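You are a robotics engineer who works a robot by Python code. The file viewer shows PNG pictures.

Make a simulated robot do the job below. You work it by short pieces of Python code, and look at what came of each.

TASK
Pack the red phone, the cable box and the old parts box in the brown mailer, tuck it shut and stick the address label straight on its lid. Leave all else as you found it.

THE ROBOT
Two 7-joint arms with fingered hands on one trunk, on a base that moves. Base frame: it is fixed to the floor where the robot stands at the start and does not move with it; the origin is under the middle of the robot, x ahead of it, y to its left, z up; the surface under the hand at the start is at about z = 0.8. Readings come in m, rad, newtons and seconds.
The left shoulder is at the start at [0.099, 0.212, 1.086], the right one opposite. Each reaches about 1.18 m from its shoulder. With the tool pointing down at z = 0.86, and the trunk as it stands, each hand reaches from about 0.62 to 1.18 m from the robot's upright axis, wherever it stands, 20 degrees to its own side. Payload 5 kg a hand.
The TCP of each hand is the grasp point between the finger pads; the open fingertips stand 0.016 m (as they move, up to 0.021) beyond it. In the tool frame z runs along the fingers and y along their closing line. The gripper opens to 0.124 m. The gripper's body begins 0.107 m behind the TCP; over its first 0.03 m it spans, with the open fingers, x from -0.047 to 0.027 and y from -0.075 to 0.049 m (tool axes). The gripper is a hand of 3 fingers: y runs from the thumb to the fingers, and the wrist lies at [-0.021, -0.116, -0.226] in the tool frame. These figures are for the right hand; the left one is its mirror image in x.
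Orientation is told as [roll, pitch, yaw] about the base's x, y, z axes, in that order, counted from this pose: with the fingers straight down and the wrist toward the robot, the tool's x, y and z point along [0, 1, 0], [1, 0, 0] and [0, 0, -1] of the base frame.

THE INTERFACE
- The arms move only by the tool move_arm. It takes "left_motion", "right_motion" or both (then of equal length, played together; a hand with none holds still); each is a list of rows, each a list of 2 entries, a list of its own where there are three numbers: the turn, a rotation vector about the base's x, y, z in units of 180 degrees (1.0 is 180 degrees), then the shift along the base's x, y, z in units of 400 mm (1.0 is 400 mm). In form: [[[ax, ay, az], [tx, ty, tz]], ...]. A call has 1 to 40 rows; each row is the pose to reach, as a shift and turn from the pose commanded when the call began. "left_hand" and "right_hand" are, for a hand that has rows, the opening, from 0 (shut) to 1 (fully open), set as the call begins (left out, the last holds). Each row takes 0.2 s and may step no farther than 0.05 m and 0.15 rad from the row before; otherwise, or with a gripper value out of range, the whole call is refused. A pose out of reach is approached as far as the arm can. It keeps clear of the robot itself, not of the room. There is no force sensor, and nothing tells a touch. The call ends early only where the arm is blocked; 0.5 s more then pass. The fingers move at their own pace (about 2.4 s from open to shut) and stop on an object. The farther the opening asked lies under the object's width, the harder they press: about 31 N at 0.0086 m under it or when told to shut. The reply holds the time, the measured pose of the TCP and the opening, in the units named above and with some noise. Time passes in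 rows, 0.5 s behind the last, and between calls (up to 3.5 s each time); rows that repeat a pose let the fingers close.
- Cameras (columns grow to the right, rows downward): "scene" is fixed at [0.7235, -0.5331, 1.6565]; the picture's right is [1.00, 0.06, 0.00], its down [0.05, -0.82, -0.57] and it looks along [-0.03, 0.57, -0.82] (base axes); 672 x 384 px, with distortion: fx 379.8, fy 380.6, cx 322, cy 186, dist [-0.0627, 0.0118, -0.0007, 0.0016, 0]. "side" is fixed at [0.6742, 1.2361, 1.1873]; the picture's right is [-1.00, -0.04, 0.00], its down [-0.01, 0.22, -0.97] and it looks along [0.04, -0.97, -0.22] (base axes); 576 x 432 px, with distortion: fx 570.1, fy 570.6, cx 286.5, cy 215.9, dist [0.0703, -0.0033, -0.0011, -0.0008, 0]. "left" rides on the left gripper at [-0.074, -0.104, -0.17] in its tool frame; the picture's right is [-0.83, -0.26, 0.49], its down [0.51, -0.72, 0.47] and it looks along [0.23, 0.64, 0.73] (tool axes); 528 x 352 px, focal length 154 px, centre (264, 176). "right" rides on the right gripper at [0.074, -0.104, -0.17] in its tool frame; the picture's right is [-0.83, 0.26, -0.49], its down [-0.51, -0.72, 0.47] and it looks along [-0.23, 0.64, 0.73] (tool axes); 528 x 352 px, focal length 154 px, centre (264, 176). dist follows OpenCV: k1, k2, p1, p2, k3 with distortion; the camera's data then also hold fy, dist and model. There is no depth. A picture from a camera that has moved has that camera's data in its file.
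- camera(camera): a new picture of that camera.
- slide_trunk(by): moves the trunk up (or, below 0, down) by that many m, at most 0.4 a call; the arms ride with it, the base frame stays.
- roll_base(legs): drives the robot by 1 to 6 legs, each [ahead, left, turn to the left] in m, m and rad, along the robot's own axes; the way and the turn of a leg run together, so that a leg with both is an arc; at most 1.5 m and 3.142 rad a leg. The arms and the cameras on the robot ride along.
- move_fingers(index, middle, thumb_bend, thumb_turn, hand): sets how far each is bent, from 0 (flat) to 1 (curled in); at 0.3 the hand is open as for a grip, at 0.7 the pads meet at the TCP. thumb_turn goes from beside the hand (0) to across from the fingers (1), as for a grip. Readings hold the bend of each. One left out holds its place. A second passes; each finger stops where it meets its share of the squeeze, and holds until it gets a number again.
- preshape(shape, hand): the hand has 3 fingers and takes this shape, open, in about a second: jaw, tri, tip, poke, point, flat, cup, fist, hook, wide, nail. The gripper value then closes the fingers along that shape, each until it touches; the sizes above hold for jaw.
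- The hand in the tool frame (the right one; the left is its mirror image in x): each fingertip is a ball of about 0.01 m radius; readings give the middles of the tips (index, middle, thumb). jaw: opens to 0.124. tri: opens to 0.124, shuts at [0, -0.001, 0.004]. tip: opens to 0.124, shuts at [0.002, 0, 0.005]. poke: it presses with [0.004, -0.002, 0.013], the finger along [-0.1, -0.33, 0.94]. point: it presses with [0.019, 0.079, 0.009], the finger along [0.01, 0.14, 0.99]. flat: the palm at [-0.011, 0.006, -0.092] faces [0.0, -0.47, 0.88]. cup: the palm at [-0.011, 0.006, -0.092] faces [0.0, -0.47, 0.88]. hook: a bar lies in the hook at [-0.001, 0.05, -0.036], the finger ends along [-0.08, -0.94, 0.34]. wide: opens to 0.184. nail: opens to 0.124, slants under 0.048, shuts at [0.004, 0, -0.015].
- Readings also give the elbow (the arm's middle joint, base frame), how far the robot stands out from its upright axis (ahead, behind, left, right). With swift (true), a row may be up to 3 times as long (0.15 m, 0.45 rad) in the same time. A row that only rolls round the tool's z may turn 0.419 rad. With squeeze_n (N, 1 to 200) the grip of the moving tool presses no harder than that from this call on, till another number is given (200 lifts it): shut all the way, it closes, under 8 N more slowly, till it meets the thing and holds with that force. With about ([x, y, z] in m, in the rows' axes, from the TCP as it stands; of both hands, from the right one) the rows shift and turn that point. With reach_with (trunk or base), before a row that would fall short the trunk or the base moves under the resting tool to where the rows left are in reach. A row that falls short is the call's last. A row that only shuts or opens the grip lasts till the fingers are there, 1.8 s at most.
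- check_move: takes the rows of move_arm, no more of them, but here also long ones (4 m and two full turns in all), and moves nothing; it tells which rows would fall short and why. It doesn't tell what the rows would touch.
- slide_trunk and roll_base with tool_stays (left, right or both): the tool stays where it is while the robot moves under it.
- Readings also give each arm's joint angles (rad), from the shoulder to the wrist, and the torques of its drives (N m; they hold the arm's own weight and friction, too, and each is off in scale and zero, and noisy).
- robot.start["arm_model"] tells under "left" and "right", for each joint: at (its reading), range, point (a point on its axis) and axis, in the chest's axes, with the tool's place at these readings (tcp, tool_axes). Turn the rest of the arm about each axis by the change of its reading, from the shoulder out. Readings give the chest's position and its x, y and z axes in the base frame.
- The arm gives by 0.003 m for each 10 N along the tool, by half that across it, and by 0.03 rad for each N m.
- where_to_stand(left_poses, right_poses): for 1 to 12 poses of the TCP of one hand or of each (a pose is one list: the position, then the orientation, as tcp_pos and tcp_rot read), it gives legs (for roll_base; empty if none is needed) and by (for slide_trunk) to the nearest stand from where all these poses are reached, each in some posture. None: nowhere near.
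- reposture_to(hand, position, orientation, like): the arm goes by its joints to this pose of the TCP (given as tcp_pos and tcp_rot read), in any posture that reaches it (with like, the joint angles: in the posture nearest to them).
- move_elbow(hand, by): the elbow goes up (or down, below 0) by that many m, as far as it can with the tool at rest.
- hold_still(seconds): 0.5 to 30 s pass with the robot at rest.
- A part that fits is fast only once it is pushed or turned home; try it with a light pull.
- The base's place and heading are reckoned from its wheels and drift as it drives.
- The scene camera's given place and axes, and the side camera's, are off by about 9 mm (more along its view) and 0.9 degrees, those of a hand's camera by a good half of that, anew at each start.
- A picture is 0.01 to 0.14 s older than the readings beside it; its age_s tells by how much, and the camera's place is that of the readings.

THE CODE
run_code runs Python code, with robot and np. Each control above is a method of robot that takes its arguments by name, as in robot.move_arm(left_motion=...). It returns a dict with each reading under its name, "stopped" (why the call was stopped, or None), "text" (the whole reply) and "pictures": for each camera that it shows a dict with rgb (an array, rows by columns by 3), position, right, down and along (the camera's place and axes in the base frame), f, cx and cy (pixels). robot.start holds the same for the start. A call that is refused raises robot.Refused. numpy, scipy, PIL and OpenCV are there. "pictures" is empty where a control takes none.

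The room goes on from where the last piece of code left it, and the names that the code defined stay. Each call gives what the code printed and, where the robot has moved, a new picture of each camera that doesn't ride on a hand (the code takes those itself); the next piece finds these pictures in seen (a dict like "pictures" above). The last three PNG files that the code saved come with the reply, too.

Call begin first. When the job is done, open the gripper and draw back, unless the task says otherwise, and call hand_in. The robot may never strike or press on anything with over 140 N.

Request:
begin()

```text
The code runs in /workdir/runs/start0.
time_s: 0.0
left_tcp_pos: [0.6665, 0.3624, 1.0236]
left_tcp_rot: [-0.001, -0.002, 0.0]
left_gripper_width: 0.1237
left_shape: jaw
left_bend: [0.3, 0.3, 0.3, 0.97]
left_fingertips: [[-0.009, 0.0714, 0.0042], [0.0159, 0.0709, 0.0055], [-0.0002, -0.0721, 0.0021]]
left_joint angles: [1.48, 0.948, -0.206, 2.126, 1.052, -1.909, 0.597]
left_joint torques: [28.61, 18.24, 11.56, 1.57, -0.57, 1.06, -0.1]
left_elbow: [0.3342, 0.5943, 0.9271]
right_tcp_pos: [0.6658, -0.196, 1.0346]
right_tcp_rot: [-0.001, 0.0, 0.0]
right_gripper_width: 0.1237
right_shape: jaw
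right_bend: [0.3, 0.3, 0.3, 0.97]
right_fingertips: [[0.0089, 0.0703, 0.0041], [-0.0161, 0.072, 0.0042], [0.0001, -0.0724, 0.0016]]
right_joint angles: [1.883, 0.862, -0.74, 2.201, -2.044, 1.89, -2.136]
right_joint torques: [25.32, 4.44, 15.58, -1.29, -0.72, -0.67, 0.42]
right_elbow: [0.4237, -0.5558, 1.0072]
trunk travel left (down, up): [-0.275, 0.288]
robot x, y, heading: [0.0021, -0.0007, -0.004]
stands out: [0.763, 0.297, 0.693, 0.652]
chest position: [0.0827, 0.0002, 1.0983]
chest axes: [[0.8074, 0.0, -0.59], [0.0, 1.0, 0.0], [0.59, 0.0, 0.8074]]
at 0 s; pictures: scene, side
```

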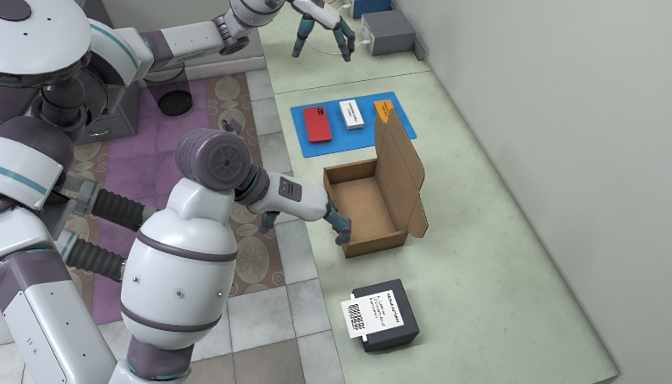

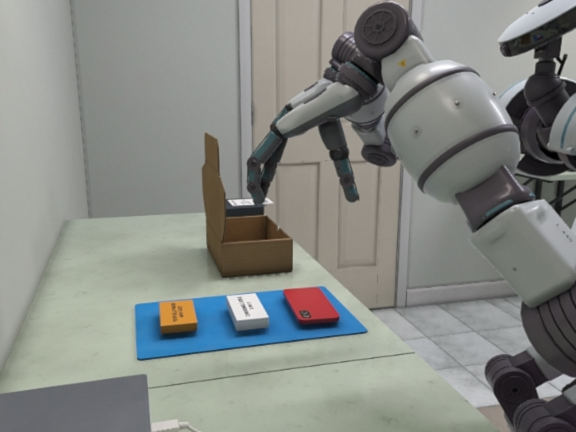

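```python
from PIL import Image
import cv2, json
def save(p,name,s=2,crop=None):
    im=Image.fromarray(p['rgb'] if isinstance(p,dict) else p)
    if crop: im=im.crop(crop)
    im=im.resize((int(im.width*s),int(im.height*s)),Image.LANCZOS); im.save(name)
print(robot.start.keys())
print(robot.start['arm_model'])
P={}
for c in ['scene','side','left','right']:
    r=robot.camera(camera=c); P[c]=r['pictures'][c]
    print(c,{k:v for k,v in P[c].items() if k!='rgb'})
save(P['scene'],'a.png',4,(260,60,480,370))
save(P['left'],'b.png',2);save(P['right'],'c.png',2)
```

```text
dict_keys(['stopped', 'text', 'time_s', 'left_tcp_pos', 'left_tcp_rot', 'left_gripper_width', 'left_shape', 'left_bend', 'left_fingertips', 'left_joint angles', 'left_joint torques', 'left_elbow', 'right_tcp_pos', 'right_tcp_rot', 'right_gripper_width', 'right_shape', 'right_bend', 'right_fingertips', 'right_joint angles', 'right_joint torques', 'right_elbow', 'trunk travel left (down, up)', 'robot x, y, heading', 'stands out', 'chest position', 'chest axes', 'pictures', 'arm_model'])
{'left': {'at': [1.47934, 0.94789, -0.20508, 2.12633, 1.05313, -1.90869, 0.59638], 'range': [[-1.15192, 2.96706], [-0.40143, 2.56563], [-2.56563, 2.56563], [0.03491, 2.51327], [-2.86234, 2.86234], [-2.00713, 2.00713], [-3.00197, 3.00197]], 'point': [[0.02, 0.1279, 0.0], [0.02, 0.2117, 0.0], [0.1034, 0.3283, -0.0076], [0.3071, 0.596, 0.009], [0.3168, 0.5437, 0.1448], [0.2896, 0.3848, 0.3981], [0.3423, 0.3848, 0.3821]], 'axis': [[0.0, -1.0, 0.0], [0.0913, 0.0, 0.9958], [-0.581, -0.8121, 0.0533], [0.7732, -0.5712, -0.2754], [0.0906, 0.5293, -0.8436], [-0.1629, -0.8278, -0.5369], [-0.9569, 0.0, 0.2903]], 'slides': [False, False, False, False, False, False, False], 'tcp': [0.5161, 0.3634, 0.2842], 'tool_axes': [[-0.0002, 1.0, -0.0007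], [0.8077, 0.0006, 0.5895], [0.5895, -0.0004, -0.8077]]}, 'right': {'at': [1.88391, 0.86289, -0.74054, 2.19999, -2.04378, 1.89019, -2.13611], 'range': [[-1.15192, 2.96706], [-0.40143, 2.56563], [-2.56563, 2.56563], [0.03491, 2.51327], [-2.86234, 2.86234], [-2.00713, 2.00713], [-3.00197, 3.00197]], 'point': [[0.02, -0.128, 0.0], [0.02, -0.2117, 0.0], [0.1088, -0.3208, 0.0287], [0.3253, -0.5594, 0.1267], [0.3271, -0.4589, 0.2323], [0.281, -0.2181, 0.4057], [0.3336, -0.2181, 0.3898]], 'axis': [[0.0, -1.0, 0.0], [0.308, 0.0, -0.9514], [0.6187, -0.7597, 0.2003], [-0.7413, -0.48, 0.4692], [-0.1536, 0.8018, 0.5775], [-0.244, 0.5356, -0.8085], [0.9573, -0.0001, -0.289]], 'slides': [False, False, False, False, False, False, False], 'tcp': [0.5076, -0.1968, 0.2921], 'tool_axes': [[0.0, 1.0, -0.0002], [0.8069, 0.0001, 0.5906], [0.5906, -0.0002, -0.8069]]}}
scene {'position': array([ 0.7235, -0.5331,  1.6565]), 'right': array([0.9983, 0.058 , 0.    ]), 'down': array([ 0.0476, -0.8195, -0.5712]), 'along': array([-0.0331,  0.5702, -0.8208]), 'f': 379.8, 'cx': 322.0, 'cy': 186.0, 'fy': 380.6, 'dist': array([-0.0627,  0.0118, -0.0007,  0.0016,  0.    ]), 'model': 'radial', 'age_s': 0.045}
side {'position': array([0.6742, 1.2361, 1.1873]), 'right': array([-0.9993, -0.0379,  0.    ]), 'down': array([-0.0085,  0.2247, -0.9744]), 'along': array([ 0.0369, -0.9737, -0.2248]), 'f': 570.1, 'cx': 286.5, 'cy': 215.9, 'fy': 570.6, 'dist': array([ 0.0703, -0.0033, -0.0011, -0.0008,  0.    ]), 'model': 'radial', 'age_s': 0.036}
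left {'position': array([0.5639, 0.2893, 1.1941]), 'right': array([-0.2614, -0.8306, -0.4917]), 'down': array([-0.7218,  0.5064, -0.4717]), 'along': array([ 0.6408,  0.2317, -0.732 ]), 'f': 154.1, 'cx': 264.0, 'cy': 176.0, 'age_s': 0.037}
right {'position': array([ 0.5608, -0.1231,  1.2049]), 'right': array([ 0.2625, -0.8293,  0.4934]), 'down': array([-0.7214, -0.5082, -0.4705]), 'along': array([ 0.6409, -0.2324, -0.7316]), 'f': 154.1, 'cx': 264.0, 'cy': 176.0, 'age_s': 0.032}
at 0 s; pictures: a.png, b.png, c.png
```

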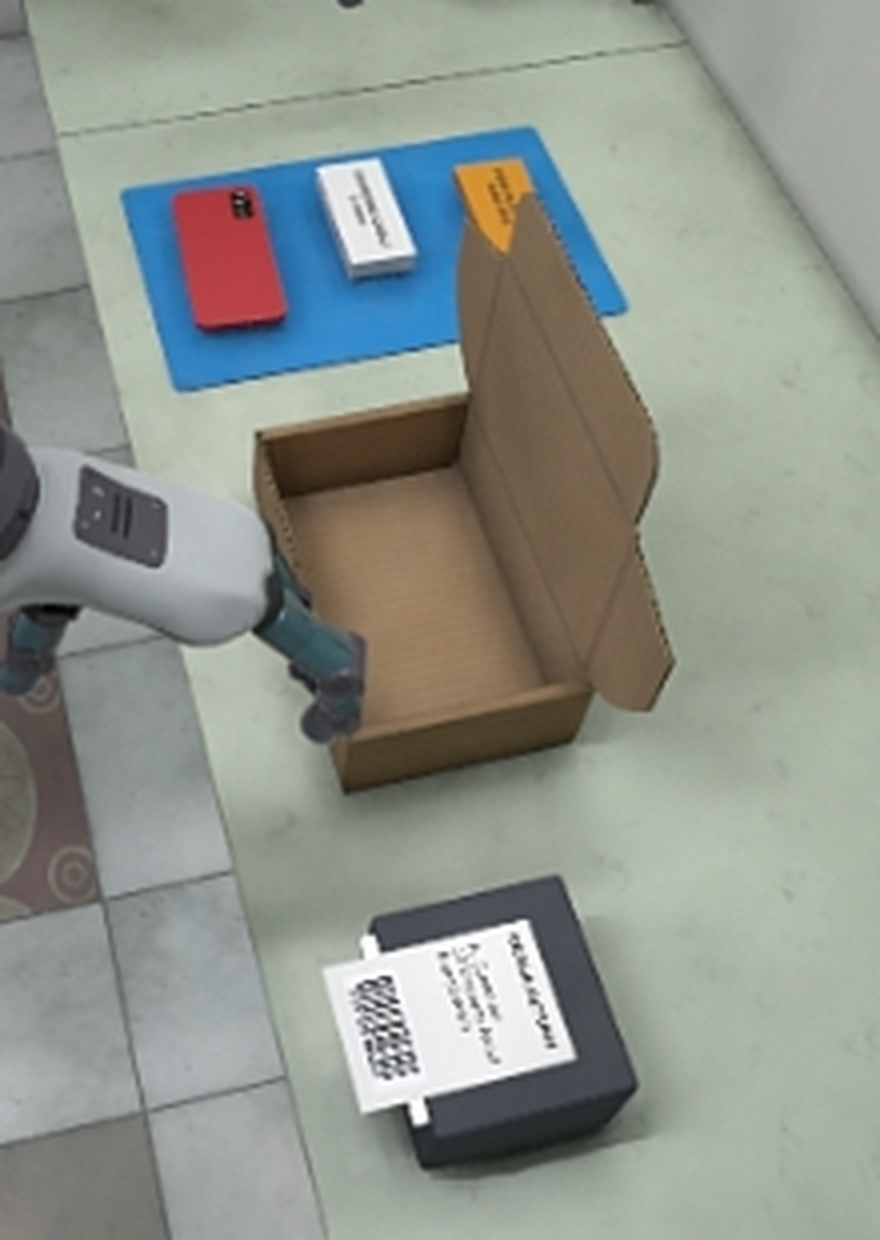

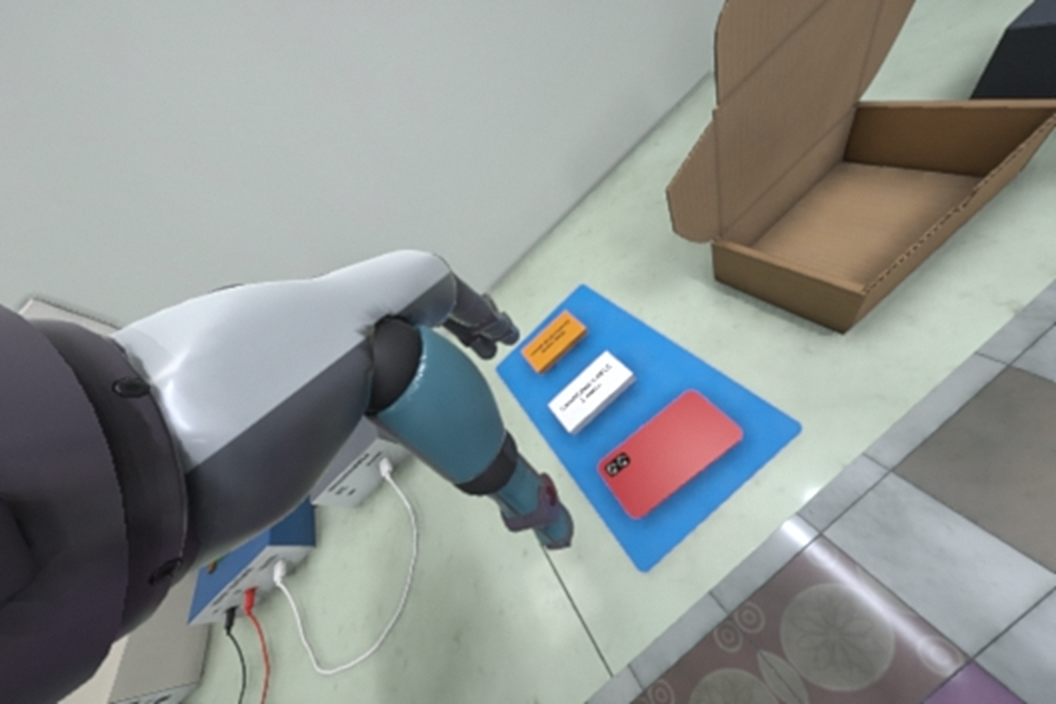

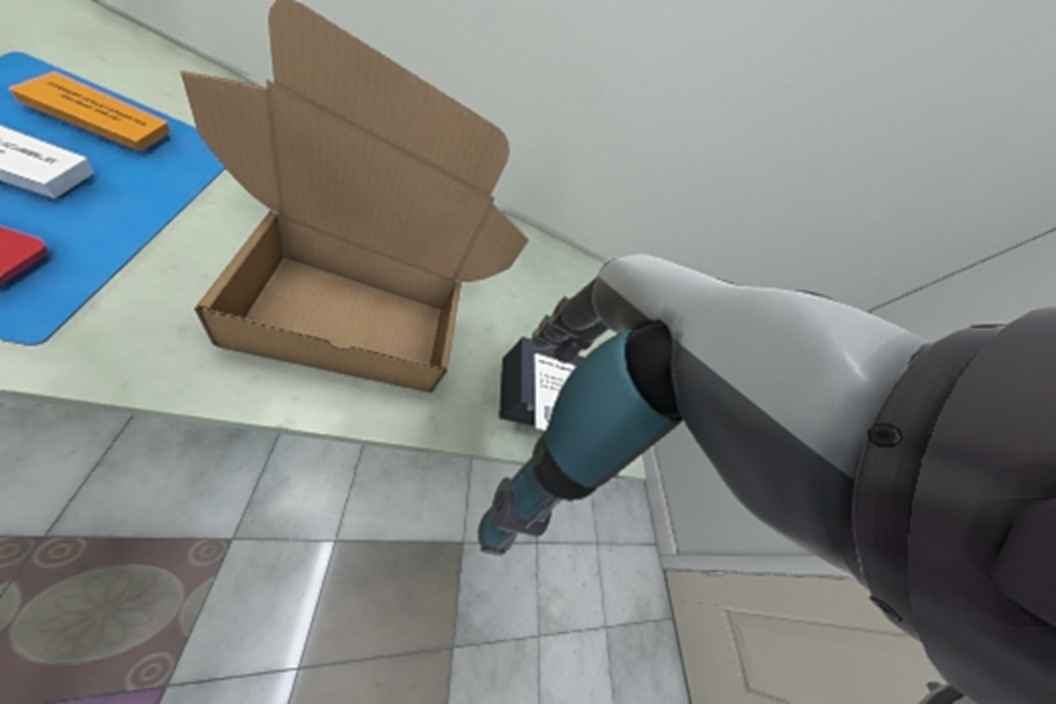

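```python
from scipy.spatial.transform import Rotation as Rot
np.set_printoptions(precision=4,suppress=True)
def K(p): return np.array([[p['f'],0,p['cx']],[0,p.get('fy',p['f']),p['cy']],[0,0,1.]])
def Dd(p): return np.array(p.get('dist',np.zeros(5)),float)
def Rc(p): return np.array([p['right'],p['down'],p['along']])
def ray(p,uv):
    n=cv2.undistortPoints(np.array([[uv]],float),K(p),Dd(p))[0,0]
    d=Rc(p).T@np.array([n[0],n[1],1.]); return np.array(p['position']),d/np.linalg.norm(d)
def onz(p,uv,z):
    o,d=ray(p,uv); return o+d*(z-o[2])/d[2]
def proj(p,X):
    X=np.atleast_2d(np.array(X,float)); c=(X-p['position'])@Rc(p).T
    return cv2.projectPoints(c,np.zeros(3),np.zeros(3),K(p),Dd(p))[0][:,0]
def tri(obs):
    A=np.zeros((3,3));b=np.zeros(3)
    for p,uv in obs:
        o,d=ray(p,uv);M=np.eye(3)-np.outer(d,d);A+=M;b+=M@o
    X=np.linalg.solve(A,b)
    return X,[np.round(proj(p,X)[0]-uv,1).tolist() for p,uv in obs]
from PIL import ImageDraw
def zoom(p,name,crop,s=4,pts=None,grid=20):
    im=Image.fromarray(p['rgb']).crop(crop); im=im.resize((int(im.width*s),int(im.height*s)),Image.BICUBIC)
    d=ImageDraw.Draw(im)
    if grid:
        for u in range((crop[0]//grid+1)*grid,crop[2],grid):
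            x=(u+.5-crop[0])*s; d.line([(x,0),(x,8)],fill=(255,0,0)); d.text((x+2,8),str(u),fill=(255,0,0))
        for v in range((crop[1]//grid+1)*grid,crop[3],grid):
            y=(v+.5-crop[1])*s; d.line([(0,y),(8,y)],fill=(255,0,0)); d.text((10,y-4),str(v),fill=(255,0,0))
    if pts is not None:
        for u,v in proj(p,pts):
            x=(u+.5-crop[0])*s;y=(v+.5-crop[1])*s
            d.ellipse([x-2.5,y-2.5,x+2.5,y+2.5],fill=(0,255,255))
    im.save(name)
P0=dict(P)
zoom(P['side'],'a.png',(120,120,380,370),4)
zoom(P['right'],'b.png',(80,0,300,230),5)
zoom(P['left'],'c.png',(240,0,528,300),4)
```

```text
at 0 s; pictures: a.png, b.png, c.png
```

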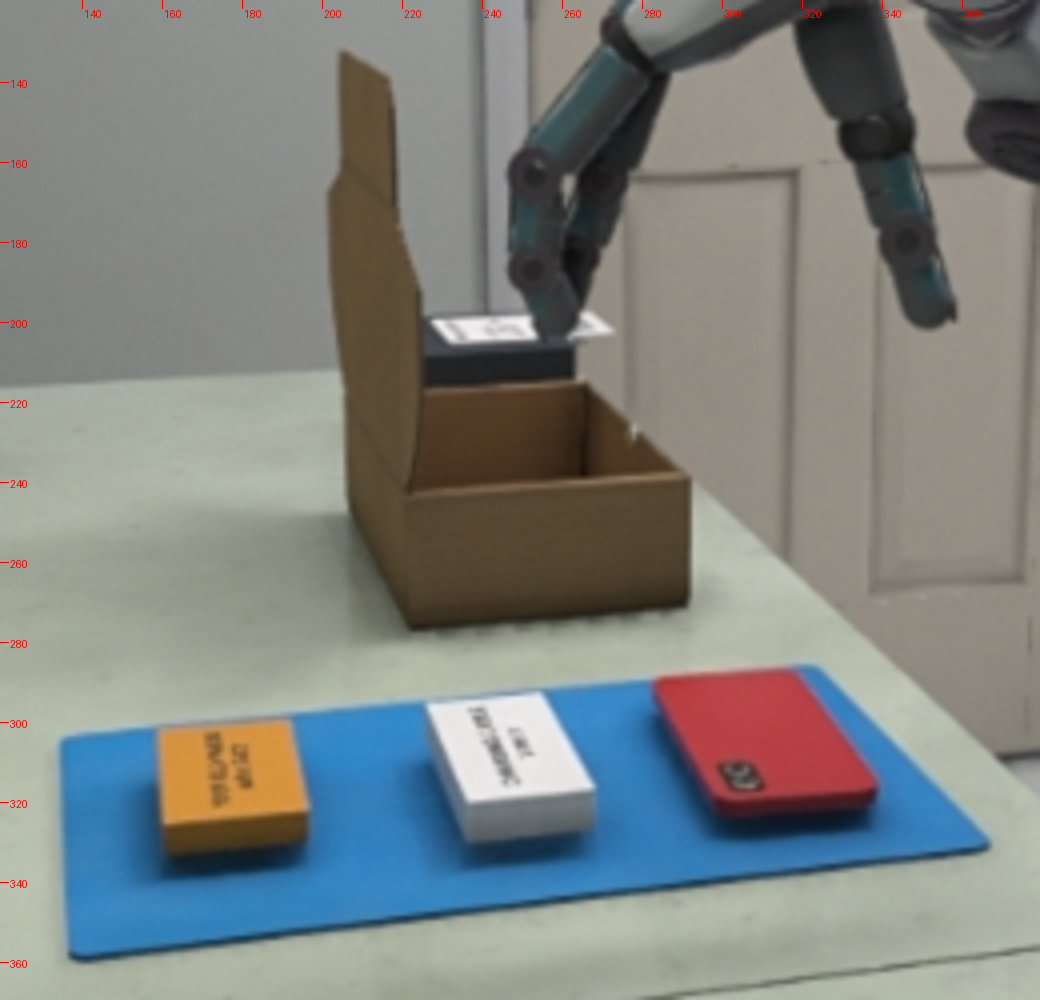

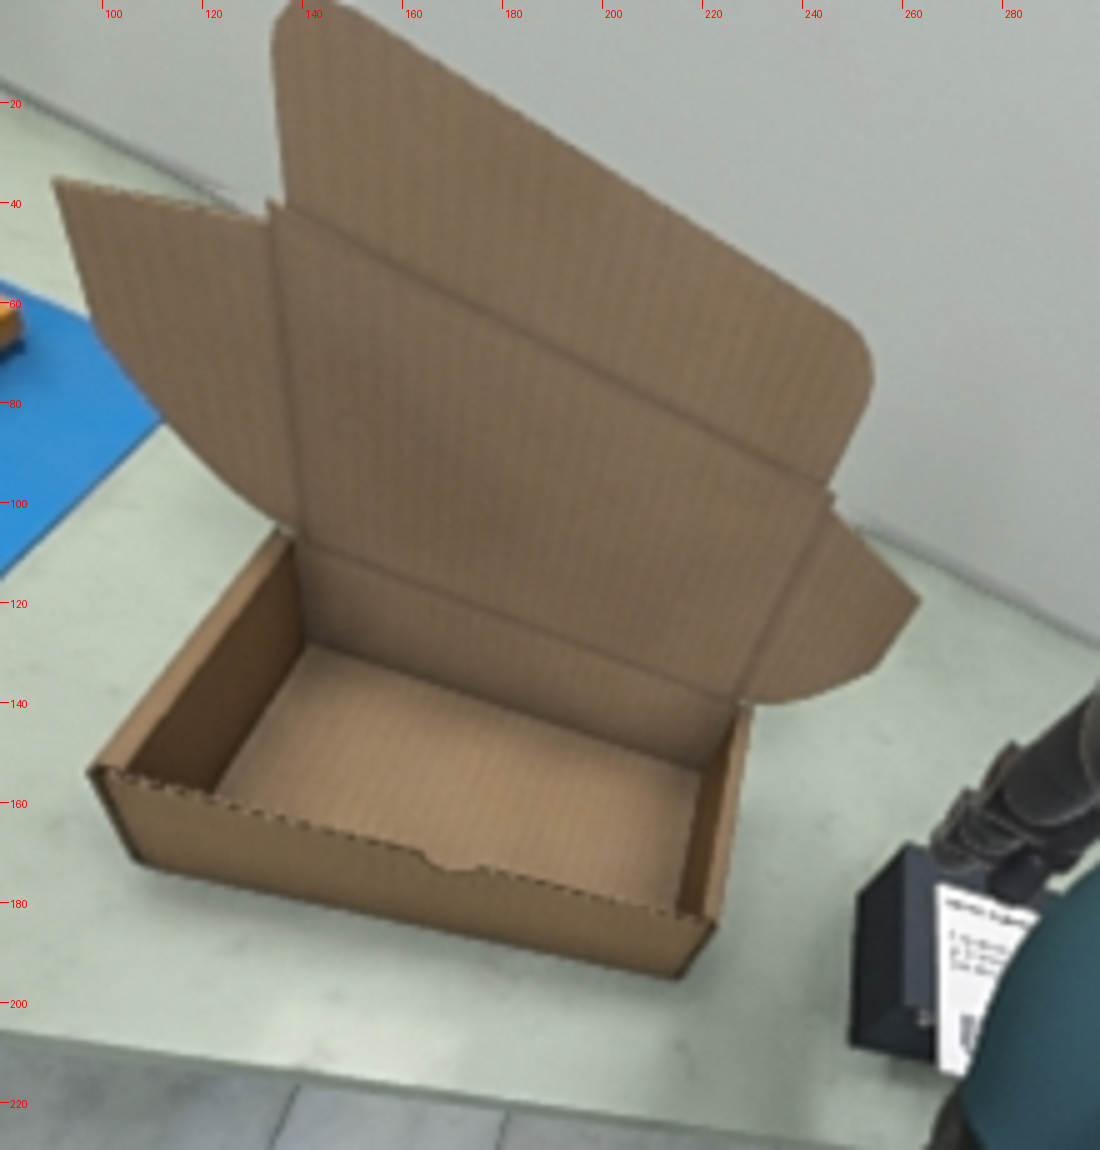

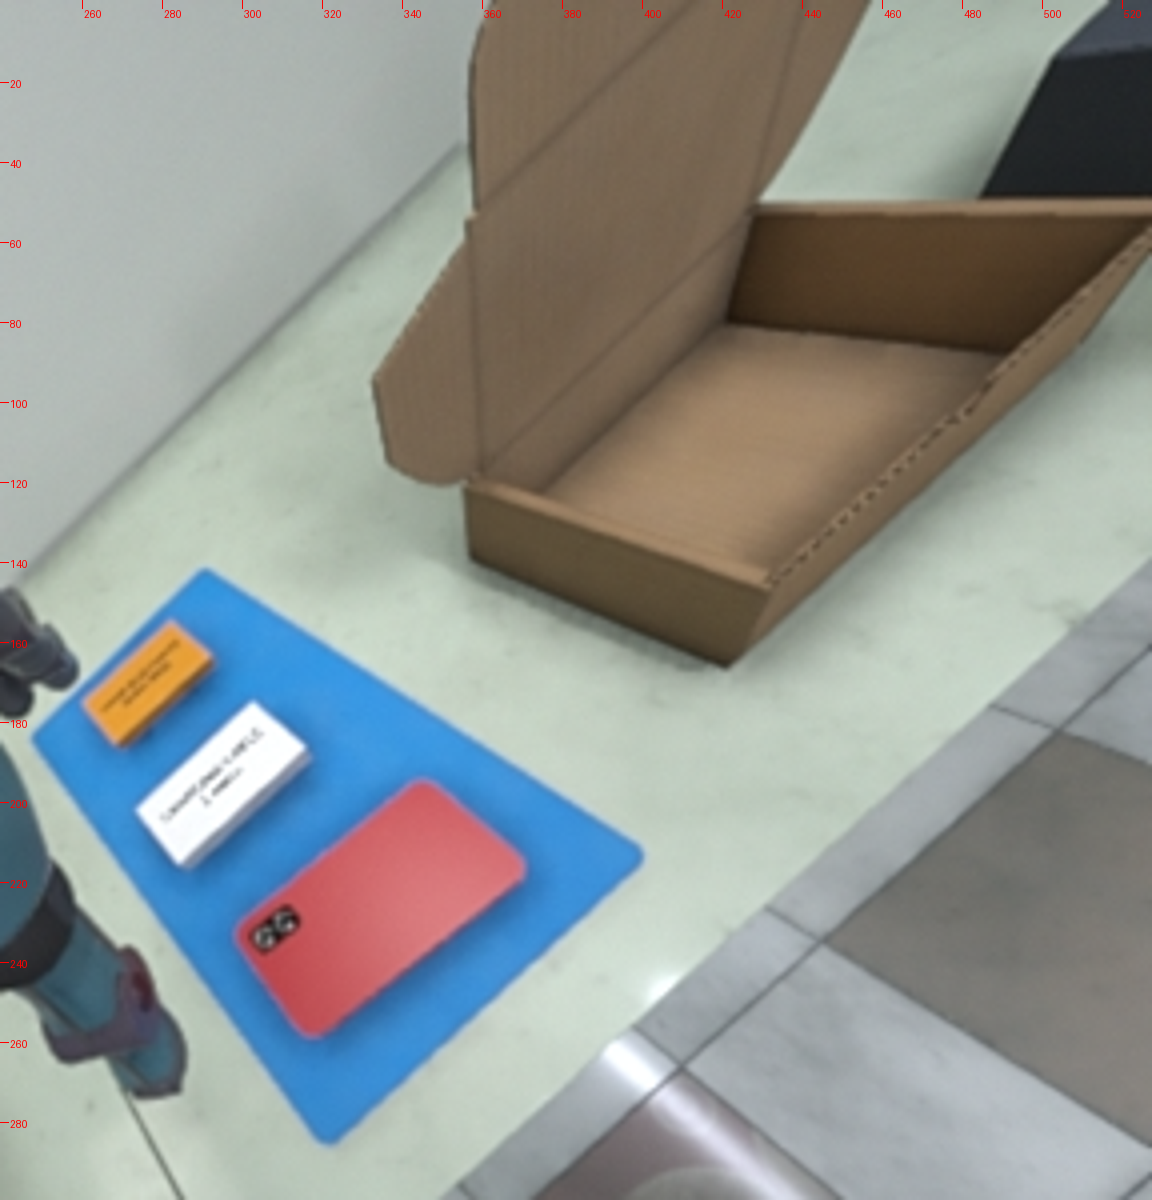

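```python
def zu(crop0,s):
    return lambda x,y:(x/s+crop0[0]-.5,y/s+crop0[1]-.5)
S=zu((260,60),4);Sd=zu((120,120),4);R_=zu((80,0),5);L_=zu((240,0),4)
s,sd,l,r=[P0[c] for c in ['scene','side','left','right']]
OBS={
'FLT':[(s,S(254,433)),(sd,Sd(690,475)),(r,R_(88,771)),(l,L_(770,590))],
'FLB':[(sd,Sd(689,605)),(r,R_(137,862)),(l,L_(728,667))],
'FRB':[(s,S(346,792)),(r,R_(680,980))],
'FRT':[(sd,Sd(587,381)),(r,R_(719,922))],
'BRB':[(s,S(573,741)),(sd,Sd(349,508))],
'BRT':[(s,S(592,688)),(r,R_(753,705)),(l,L_(755,201))],
'BLT':[(s,S(468,393)),(sd,Sd(408,490)),(r,R_(279,527)),(l,L_(465,483))],
'BLB':[(sd,Sd(412,630)),(l,L_(470,557))],
'lidL':[(s,S(505,255)),(r,R_(268,200)),(l,L_(466,216))],
'lidR':[(s,S(637,527)),(r,R_(833,492))],
'wingL':[(s,S(467,218)),(r,R_(52,178)),(l,L_(372,381))],
'wingR':[(s,S(675,660)),(r,R_(921,599))],
'mat1':[(s,S(120,190)),(sd,Sd(992,847)),(l,L_(328,1147))],
'mat2':[(s,S(537,126)),(sd,Sd(70,960)),(l,L_(30,738))],
'mat3':[(s,S(630,312)),(sd,Sd(60,738)),(l,L_(205,567))],
'mat4':[(s,S(176,392)),(sd,Sd(815,664)),(l,L_(647,855))],
'w1':[(s,S(316,166)),(sd,Sd(595,786)),(l,L_(183,867))],
'w2':[(s,S(380,157)),(sd,Sd(467,802)),(l,L_(135,811))],
'w3':[(s,S(416,255)),(sd,Sd(427,704)),(l,L_(254,701))],
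'w4':[(s,S(350,266)),(sd,Sd(541,692)),(l,L_(309,750))],
'o1':[(s,S(454,165)),(sd,Sd(308,810)),(l,L_(118,742))],
'o2':[(s,S(522,157)),(sd,Sd(163,826)),(l,L_(82,703))],
'o3':[(sd,Sd(156,729)),(l,L_(172,620))],
'o4':[(sd,Sd(290,718)),(l,L_(212,657))],
'p1':[(s,S(170,192)),(sd,Sd(880,788)),(l,L_(311,1044))],
'p2':[(s,S(256,183)),(sd,Sd(713,799)),(l,L_(230,934))],
'p3':[(s,S(289,316)),(sd,Sd(651,677)),(l,L_(425,774))],
'p4':[(s,S(196,327)),(sd,Sd(797,667)),(l,L_(533,868))],
}
for k,o in OBS.items(): print(k,*tri(o))
```

```text
FLT [0.6964 0.0785 0.8699] [[2.2, -2.1], [4.8, 1.0], [6.5, -0.8], [1.0, 1.1]]
FLB [0.6991 0.0817 0.8019] [[3.6, -0.2], [4.6, -2.4], [-1.4, 1.4]]
FRB [ 0.7619 -0.1405  0.7925] [[0.9, -0.8], [0.2, 1.0]]
FRT [ 0.771  -0.1386  0.869 ] [[2.2, 1.3], [1.5, -2.2]]
BRB [ 0.9104 -0.1007  0.7979] [[4.0, -0.6], [4.0, 0.9]]
BRT [ 0.9029 -0.098   0.8739] [[2.0, -3.1], [2.0, 0.4], [2.0, 2.8]]
BLT [0.8392 0.1224 0.8713] [[2.9, -2.9], [4.7, 1.6], [4.2, -0.0], [1.1, 1.8]]
BLB [0.8487 0.1197 0.7986] [[0.1, 0.1], [-0.1, -0.1]]
lidL [0.8382 0.1111 1.0154] [[0.9, -3.9], [4.5, 1.3], [3.4, 4.1]]
lidR [ 0.8978 -0.0835  1.0125] [[0.5, -1.5], [0.5, 1.5]]
wingL [0.8204 0.1704 0.9856] [[0.7, -3.5], [5.2, 1.9], [3.0, 3.0]]
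wingR [ 0.919  -0.143   0.9811] [[0.7, -1.5], [0.3, 1.3]]
mat1 [0.5712 0.3745 0.7967] [[1.9, -1.3], [3.0, 1.2], [2.5, -0.1]]
mat2 [0.9153 0.4803 0.7955] [[2.3, -2.6], [2.8, 1.4], [2.0, 0.5]]
mat3 [0.9793 0.2711 0.7962] [[3.8, -2.5], [3.8, 1.2], [1.7, 0.9]]
mat4 [0.6358 0.1657 0.7967] [[2.4, -1.0], [3.2, 1.4], [2.3, -0.8]]
w1 [0.7297 0.3845 0.8234] [[2.2, -1.8], [3.7, 1.8], [1.8, -0.4]]
w2 [0.7807 0.401  0.8232] [[2.2, -2.3], [2.7, 1.7], [2.4, 0.2]]
w3 [0.8111 0.2927 0.8227] [[3.0, -2.0], [2.8, 1.2], [2.2, 0.7]]
w4 [0.7607 0.2781 0.8221] [[2.9, -1.8], [3.6, 1.9], [2.0, -0.2]]
o1 [0.8428 0.3981 0.8192] [[3.0, -1.9], [3.5, 0.8], [1.8, 0.9]]
o2 [0.8972 0.4145 0.8185] [[2.7, -2.5], [2.9, 1.2], [2.1, 0.8]]
o3 [0.9282 0.3207 0.8227] [[0.2, 0.1], [-0.1, -0.1]]
o4 [0.8728 0.3071 0.8225] [[0.5, 0.4], [-0.2, -0.3]]
p1 [0.6144 0.3573 0.8134] [[2.0, -1.4], [3.7, 1.5], [2.2, -0.8]]
p2 [0.6825 0.3739 0.8136] [[2.2, -2.0], [3.8, 2.0], [2.4, -0.7]]
p3 [0.7154 0.2302 0.8134] [[2.5, -1.2], [2.6, 1.1], [1.9, 0.1]]
p4 [0.6469 0.2152 0.8133] [[2.3, -1.1], [2.7, 1.4], [2.4, -0.2]]
at 0 s; pictures: none, as the robot has not moved
```

```python
import time
R0=np.array([[0,1,0],[1,0,0],[0,0,-1.]]).T
def Rrpy(rpy): return Rot.from_euler('xyz',rpy).as_matrix()@R0
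def rpyR(R): return Rot.from_matrix(R@R0.T).as_euler('xyz')
LAST=robot.start
CMD={h:(np.array(LAST[h+'_tcp_pos']),Rrpy(LAST[h+'_tcp_rot'])) for h in ['left','right']}
def meas(h,r=None):
    r=r or LAST
    return np.array(r[h+'_tcp_pos']),Rrpy(r[h+'_tcp_rot'])
def sync(h=None):
    for hh in ([h] if h else ['left','right']): CMD[hh]=meas(hh)
def interp(a,b,n):
    rv=Rot.from_matrix(b[1]@a[1].T).as_rotvec()
    return [(a[0]+(b[0]-a[0])*t,Rot.from_rotvec(rv*t).as_matrix()@a[1]) for t in np.arange(1,n+1)/n]
def nsteps(a,b,step,astep):
    return max(1,int(np.ceil(max(np.linalg.norm(b[0]-a[0])/step,Rot.from_matrix(b[1]@a[1].T).magnitude()/astep)-1e-9)))
def rows(h,poses):
    p0,Rr=CMD[h]
    return [[(Rot.from_matrix(R@Rr.T).as_rotvec()/np.pi).tolist(),((np.array(p)-p0)/0.4).tolist()] for p,R in poses]
def play(paths,verbose=True,grip={},**kw):
    global LAST
    n=len(next(iter(paths.values())))
    for i in range(0,n,40):
        a=dict(kw)
        for h,ps in paths.items():
            a[h+'_motion']=rows(h,ps[i:i+40])
            if h in grip and i==0: a[h+'_hand']=float(grip[h])
        LAST=robot.move_arm(**a)
        for h,ps in paths.items(): CMD[h]=(np.array(ps[i:i+40][-1][0],float),ps[i:i+40][-1][1])
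        if LAST['stopped']:
            print('STOPPED:',LAST['stopped']); 
            for h in paths: sync(h)
            break
    if verbose:
        for h in paths: stat(h)
    return LAST
def stat(h):
    p,R=meas(h); c=CMD[h]
    print(h,'pos',p,'rpy',np.array(LAST[h+'_tcp_rot']),'err mm',np.round((p-c[0])*1000,1),'rot err',np.round(Rot.from_matrix(R@c[1].T).as_rotvec(),3),'w',LAST[h+'_gripper_width'],'t',LAST['time_s'])
def path(h,wps,step=0.03,astep=0.12):
    a=CMD[h];out=[]
    for w in wps:
        b=(np.array(w[0],float),a[1] if w[1] is None else w[1]); out+=interp(a,b,nsteps(a,b,step,astep)); a=b
    return out
def go(h,p,R=None,step=0.03,astep=0.12,g=None,hold=0,**kw):
    ps=path(h,[(p,R)],step,astep); ps+= [ps[-1]]*hold
    return play({h:ps},grip={} if g is None else {h:g},**kw)
def via(h,wps,step=0.03,astep=0.12,g=None,hold=0,**kw):
    ps=path(h,wps,step,astep); ps+= [ps[-1]]*hold
    return play({h:ps},grip={} if g is None else {h:g},**kw)
def go2(l,r,step=0.03,astep=0.12,grip={},**kw):
    l=(np.array(l[0],float),CMD['left'][1] if l[1] is None else l[1]); r=(np.array(r[0],float),CMD['right'][1] if r[1] is None else r[1])
    n=max(nsteps(CMD['left'],l,step,astep),nsteps(CMD['right'],r,step,astep))
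    return play({'left':interp(CMD['left'],l,n),'right':interp(CMD['right'],r,n)},grip=grip,**kw)
def chk(h,wps):
    r=robot.check_move(**{h+'_motion':rows(h,wps)}); print(r['text']); return r
VIEWS=[]
def cam(c):
    global LAST
    r=robot.camera(camera=c); p=r['pictures'][c]; p['name']=c
    if c in('left','right'):
        if c+'_tcp_pos' in r: p['tool']=meas(c,r)
        else: p['tool']=meas(c)
    VIEWS.append(p); p['id']=len(VIEWS)-1
    return p
for c in P0:
    P0[c]['name']=c
    if c in('left','right'): P0[c]['tool']=meas(c)
r=robot.camera(camera='left'); print(r.keys())
zoom(P0['scene'],'a.png',(325,265,435,365),8)
for uv in [S(322,966),S(360,1113),S(577,1058),S(527,918)]: print(onz(P0['scene'],uv,0.875))
chk('right',[(np.array([0.70,-0.40,1.03]),Rrpy([0,0,0.6]))])
```

```text
dict_keys(['stopped', 'text', 'taken', 'pictures'])
[ 0.7462 -0.2787  0.875 ]
[ 0.7673 -0.3516  0.875 ]
[ 0.8762 -0.319   0.875 ]
[ 0.8539 -0.2469  0.875 ]
right hand would fall short: row 1 (row 1: joint 7 at its end (1 is at the shoulder); short by 0.03 m and 0.087 rad; another posture of the arm reaches the last pose; with reach_with the robot looks for a place from which the rows are in reach)
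right fingertips at the last pose, as now bent (base frame): [[0.753, -0.353, 1.026], [0.768, -0.373, 1.025], [0.64, -0.441, 1.028]]
at 0 s; pictures: scene, side, a.png
```

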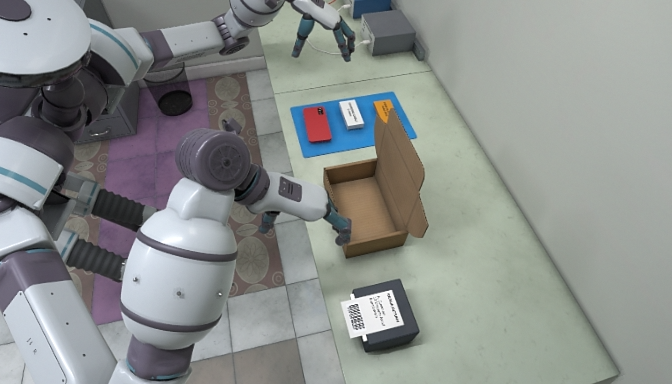

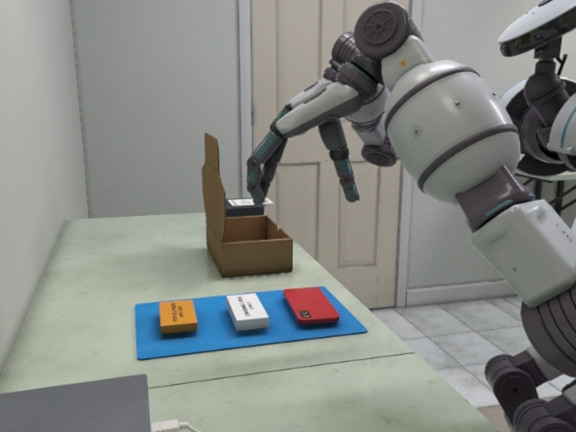

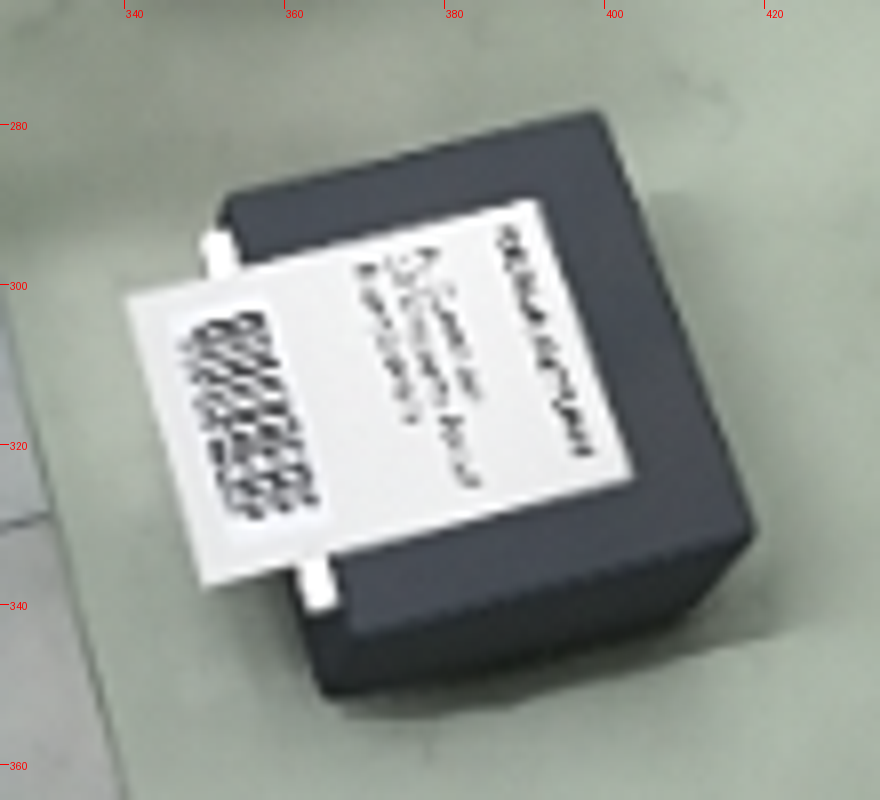

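```python
go2(([0.72,0.40,0.97],Rrpy([0,0,0.29])),([0.70,-0.40,1.0],Rrpy([0,0,0.1])))
A1=cam('left');B1=cam('right');save(A1,'a.png',2);save(B1,'b.png',2)
print(LAST['left_joint angles'],LAST['right_joint angles'])
```

```text
left pos [0.7212 0.4003 0.9683] rpy [0.001 0.003 0.292] err mm [ 1.2  0.3 -1.7] rot err [0.    0.003 0.002] w 0.1237 t 1.9
right pos [ 0.6998 -0.4021  0.9986] rpy [-0.001  0.001  0.095] err mm [-0.2 -2.1 -1.4] rot err [-0.001  0.001 -0.005] w 0.1234 t 1.9
[1.484, 1.007, -0.387, 2.032, 0.881, -1.812, 0.805] [1.696, 1.267, -0.667, 2.012, -1.869, 1.461, -2.608]
at 2 s; pictures: scene, side, a.png, b.png
```

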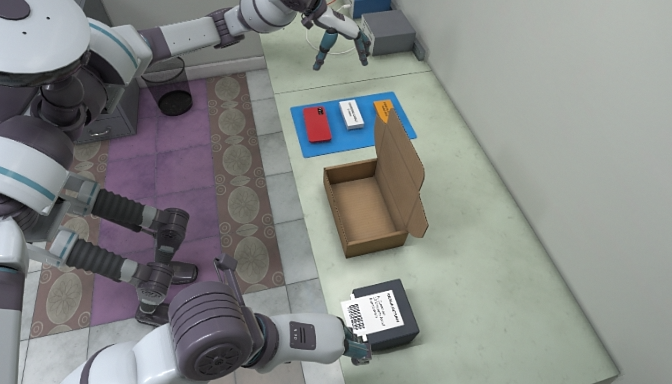

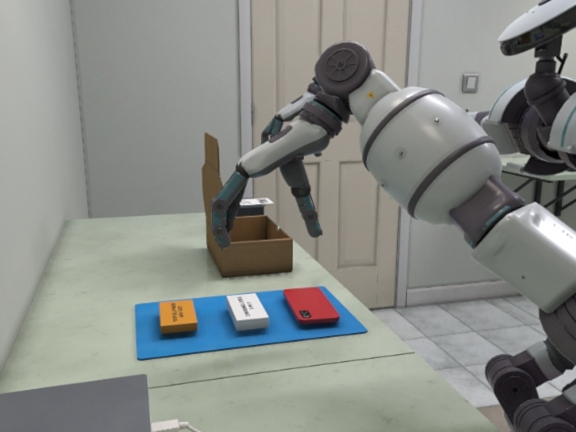

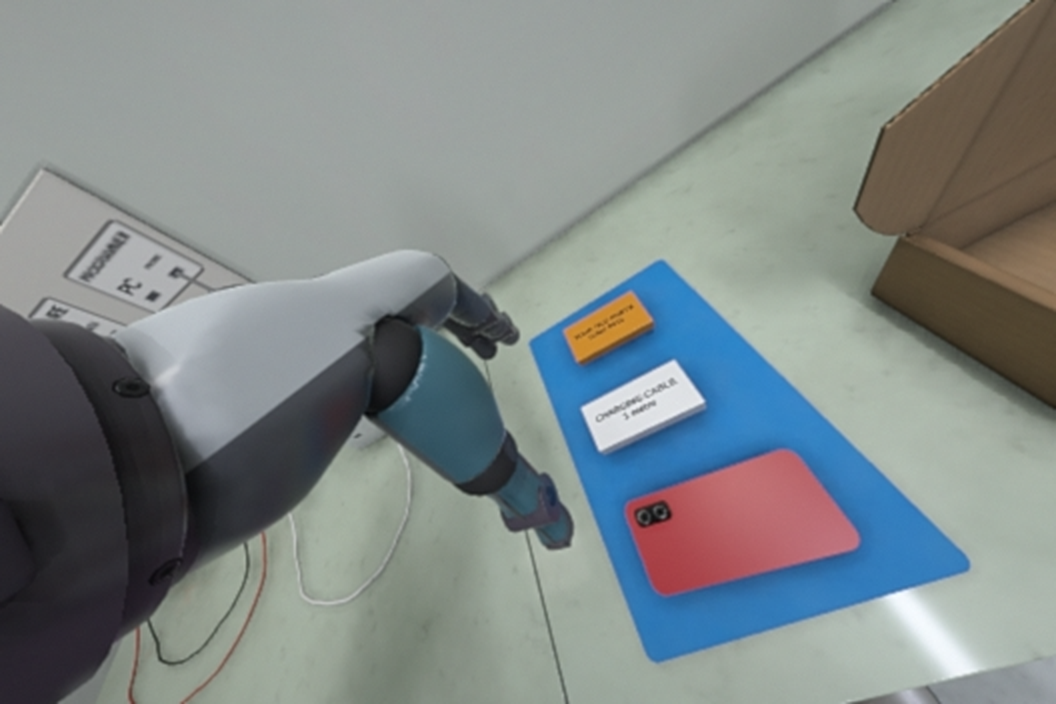

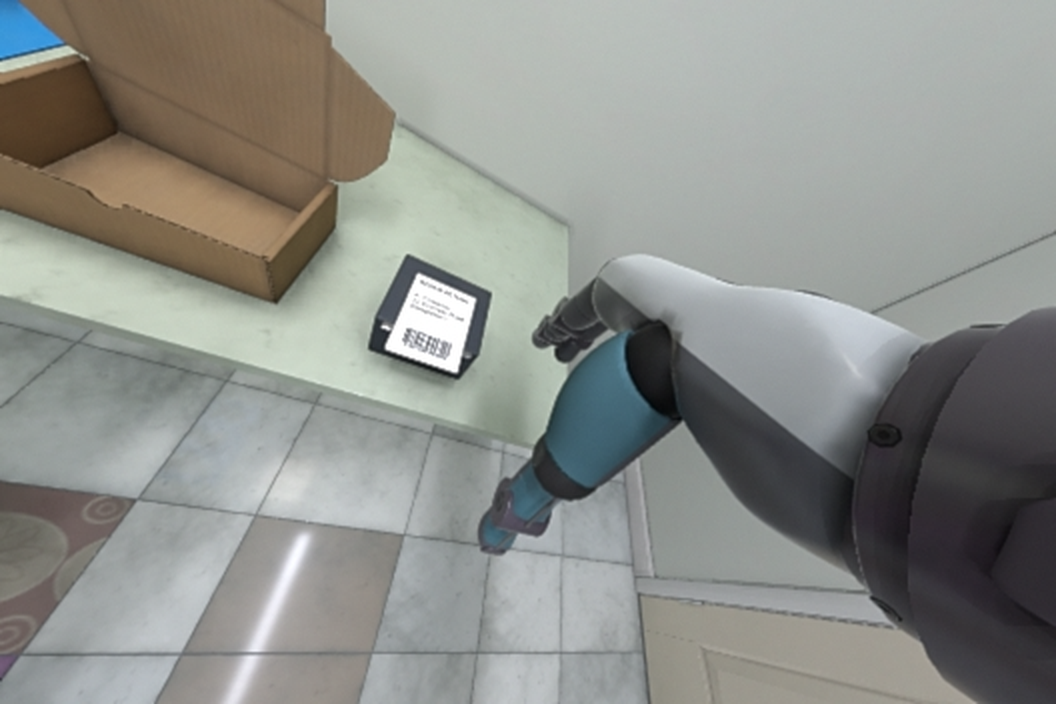

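```python
go2(([0.72,0.27,1.03],Rrpy([0,0,-0.35])),([0.66,-0.22,0.95],Rrpy([0,-0.3,0.3])))
A2=cam('left');B2=cam('right');save(A2,'a.png',2);save(B2,'b.png',2)
print(LAST['left_joint angles'],LAST['right_joint angles'])
```

```text
left pos [0.7202 0.2719 1.0273] rpy [ 0.006  0.003 -0.35 ] err mm [ 0.2  1.9 -2.7] rot err [ 0.007  0.001 -0.   ] w 0.1237 t 3.8
right pos [ 0.6599 -0.2227  0.95  ] rpy [ 0.005 -0.297  0.298] err mm [-0.1 -2.7  0. ] rot err [ 0.004  0.004 -0.001] w 0.1234 t 3.8
[1.669, 0.846, -0.442, 1.997, 1.157, -1.773, 0.398] [1.557, 1.203, -0.717, 2.382, -2.21, 1.21, -2.335]
at 4 s; pictures: scene, side, a.png, b.png
```

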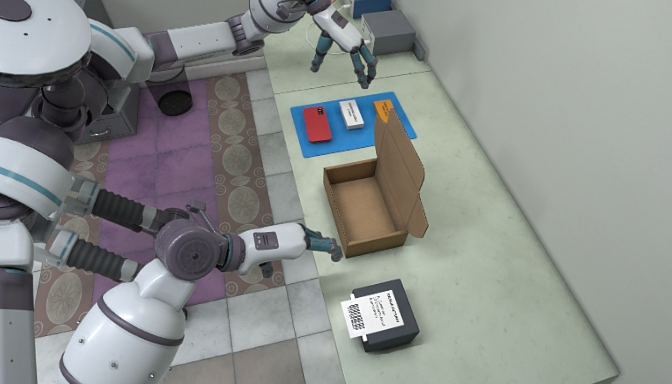

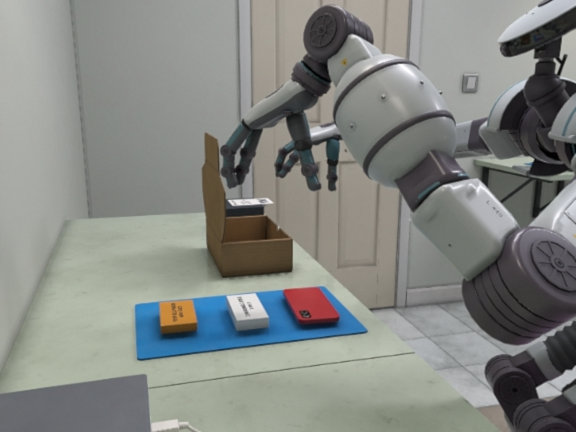

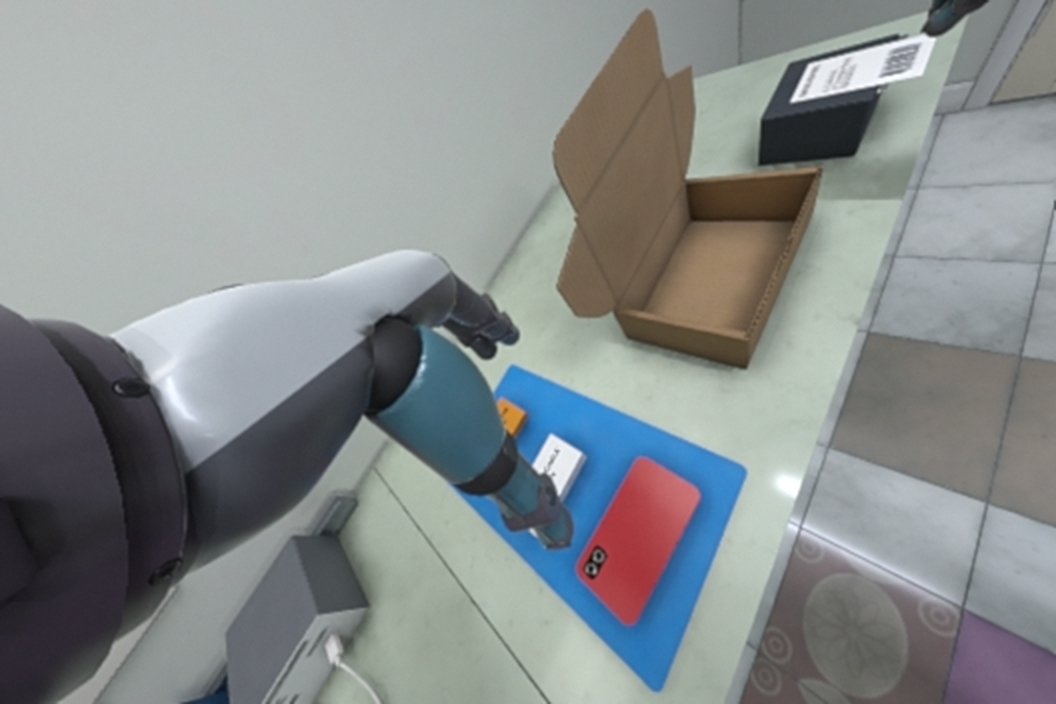

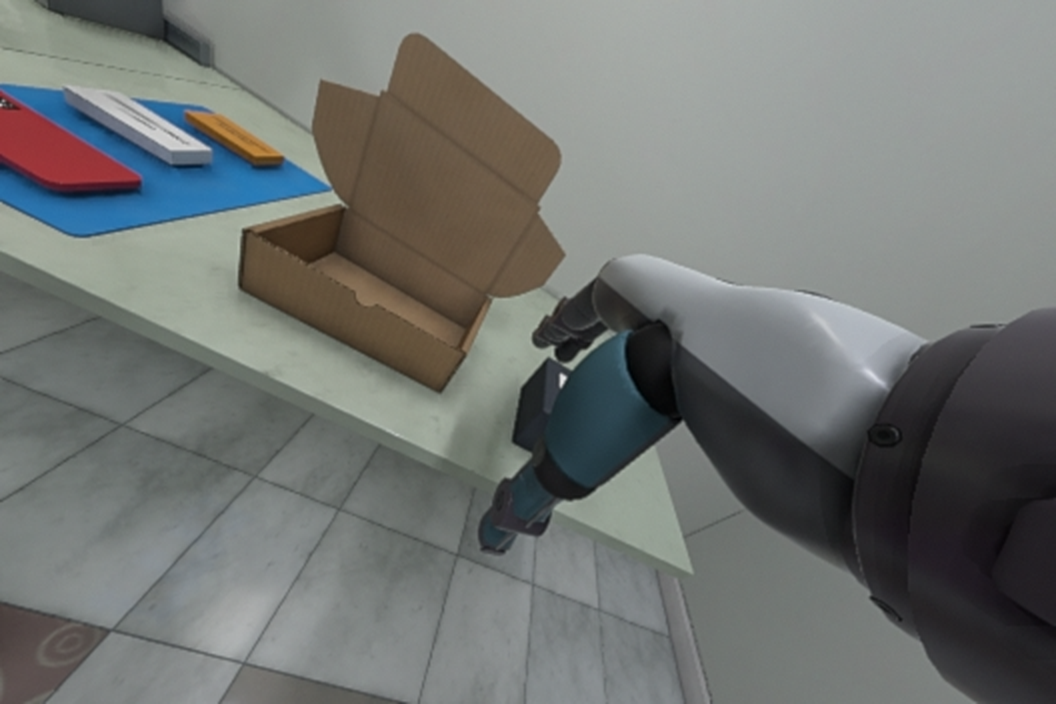

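```python
zoom(A1,'a.png',(255,50,505,340),4)
zoom(A2,'b.png',(240,0,480,290),4)
zoom(B2,'c.png',(20,10,300,230),4)
```

```text
at 4 s; pictures: a.png, b.png, c.png
```

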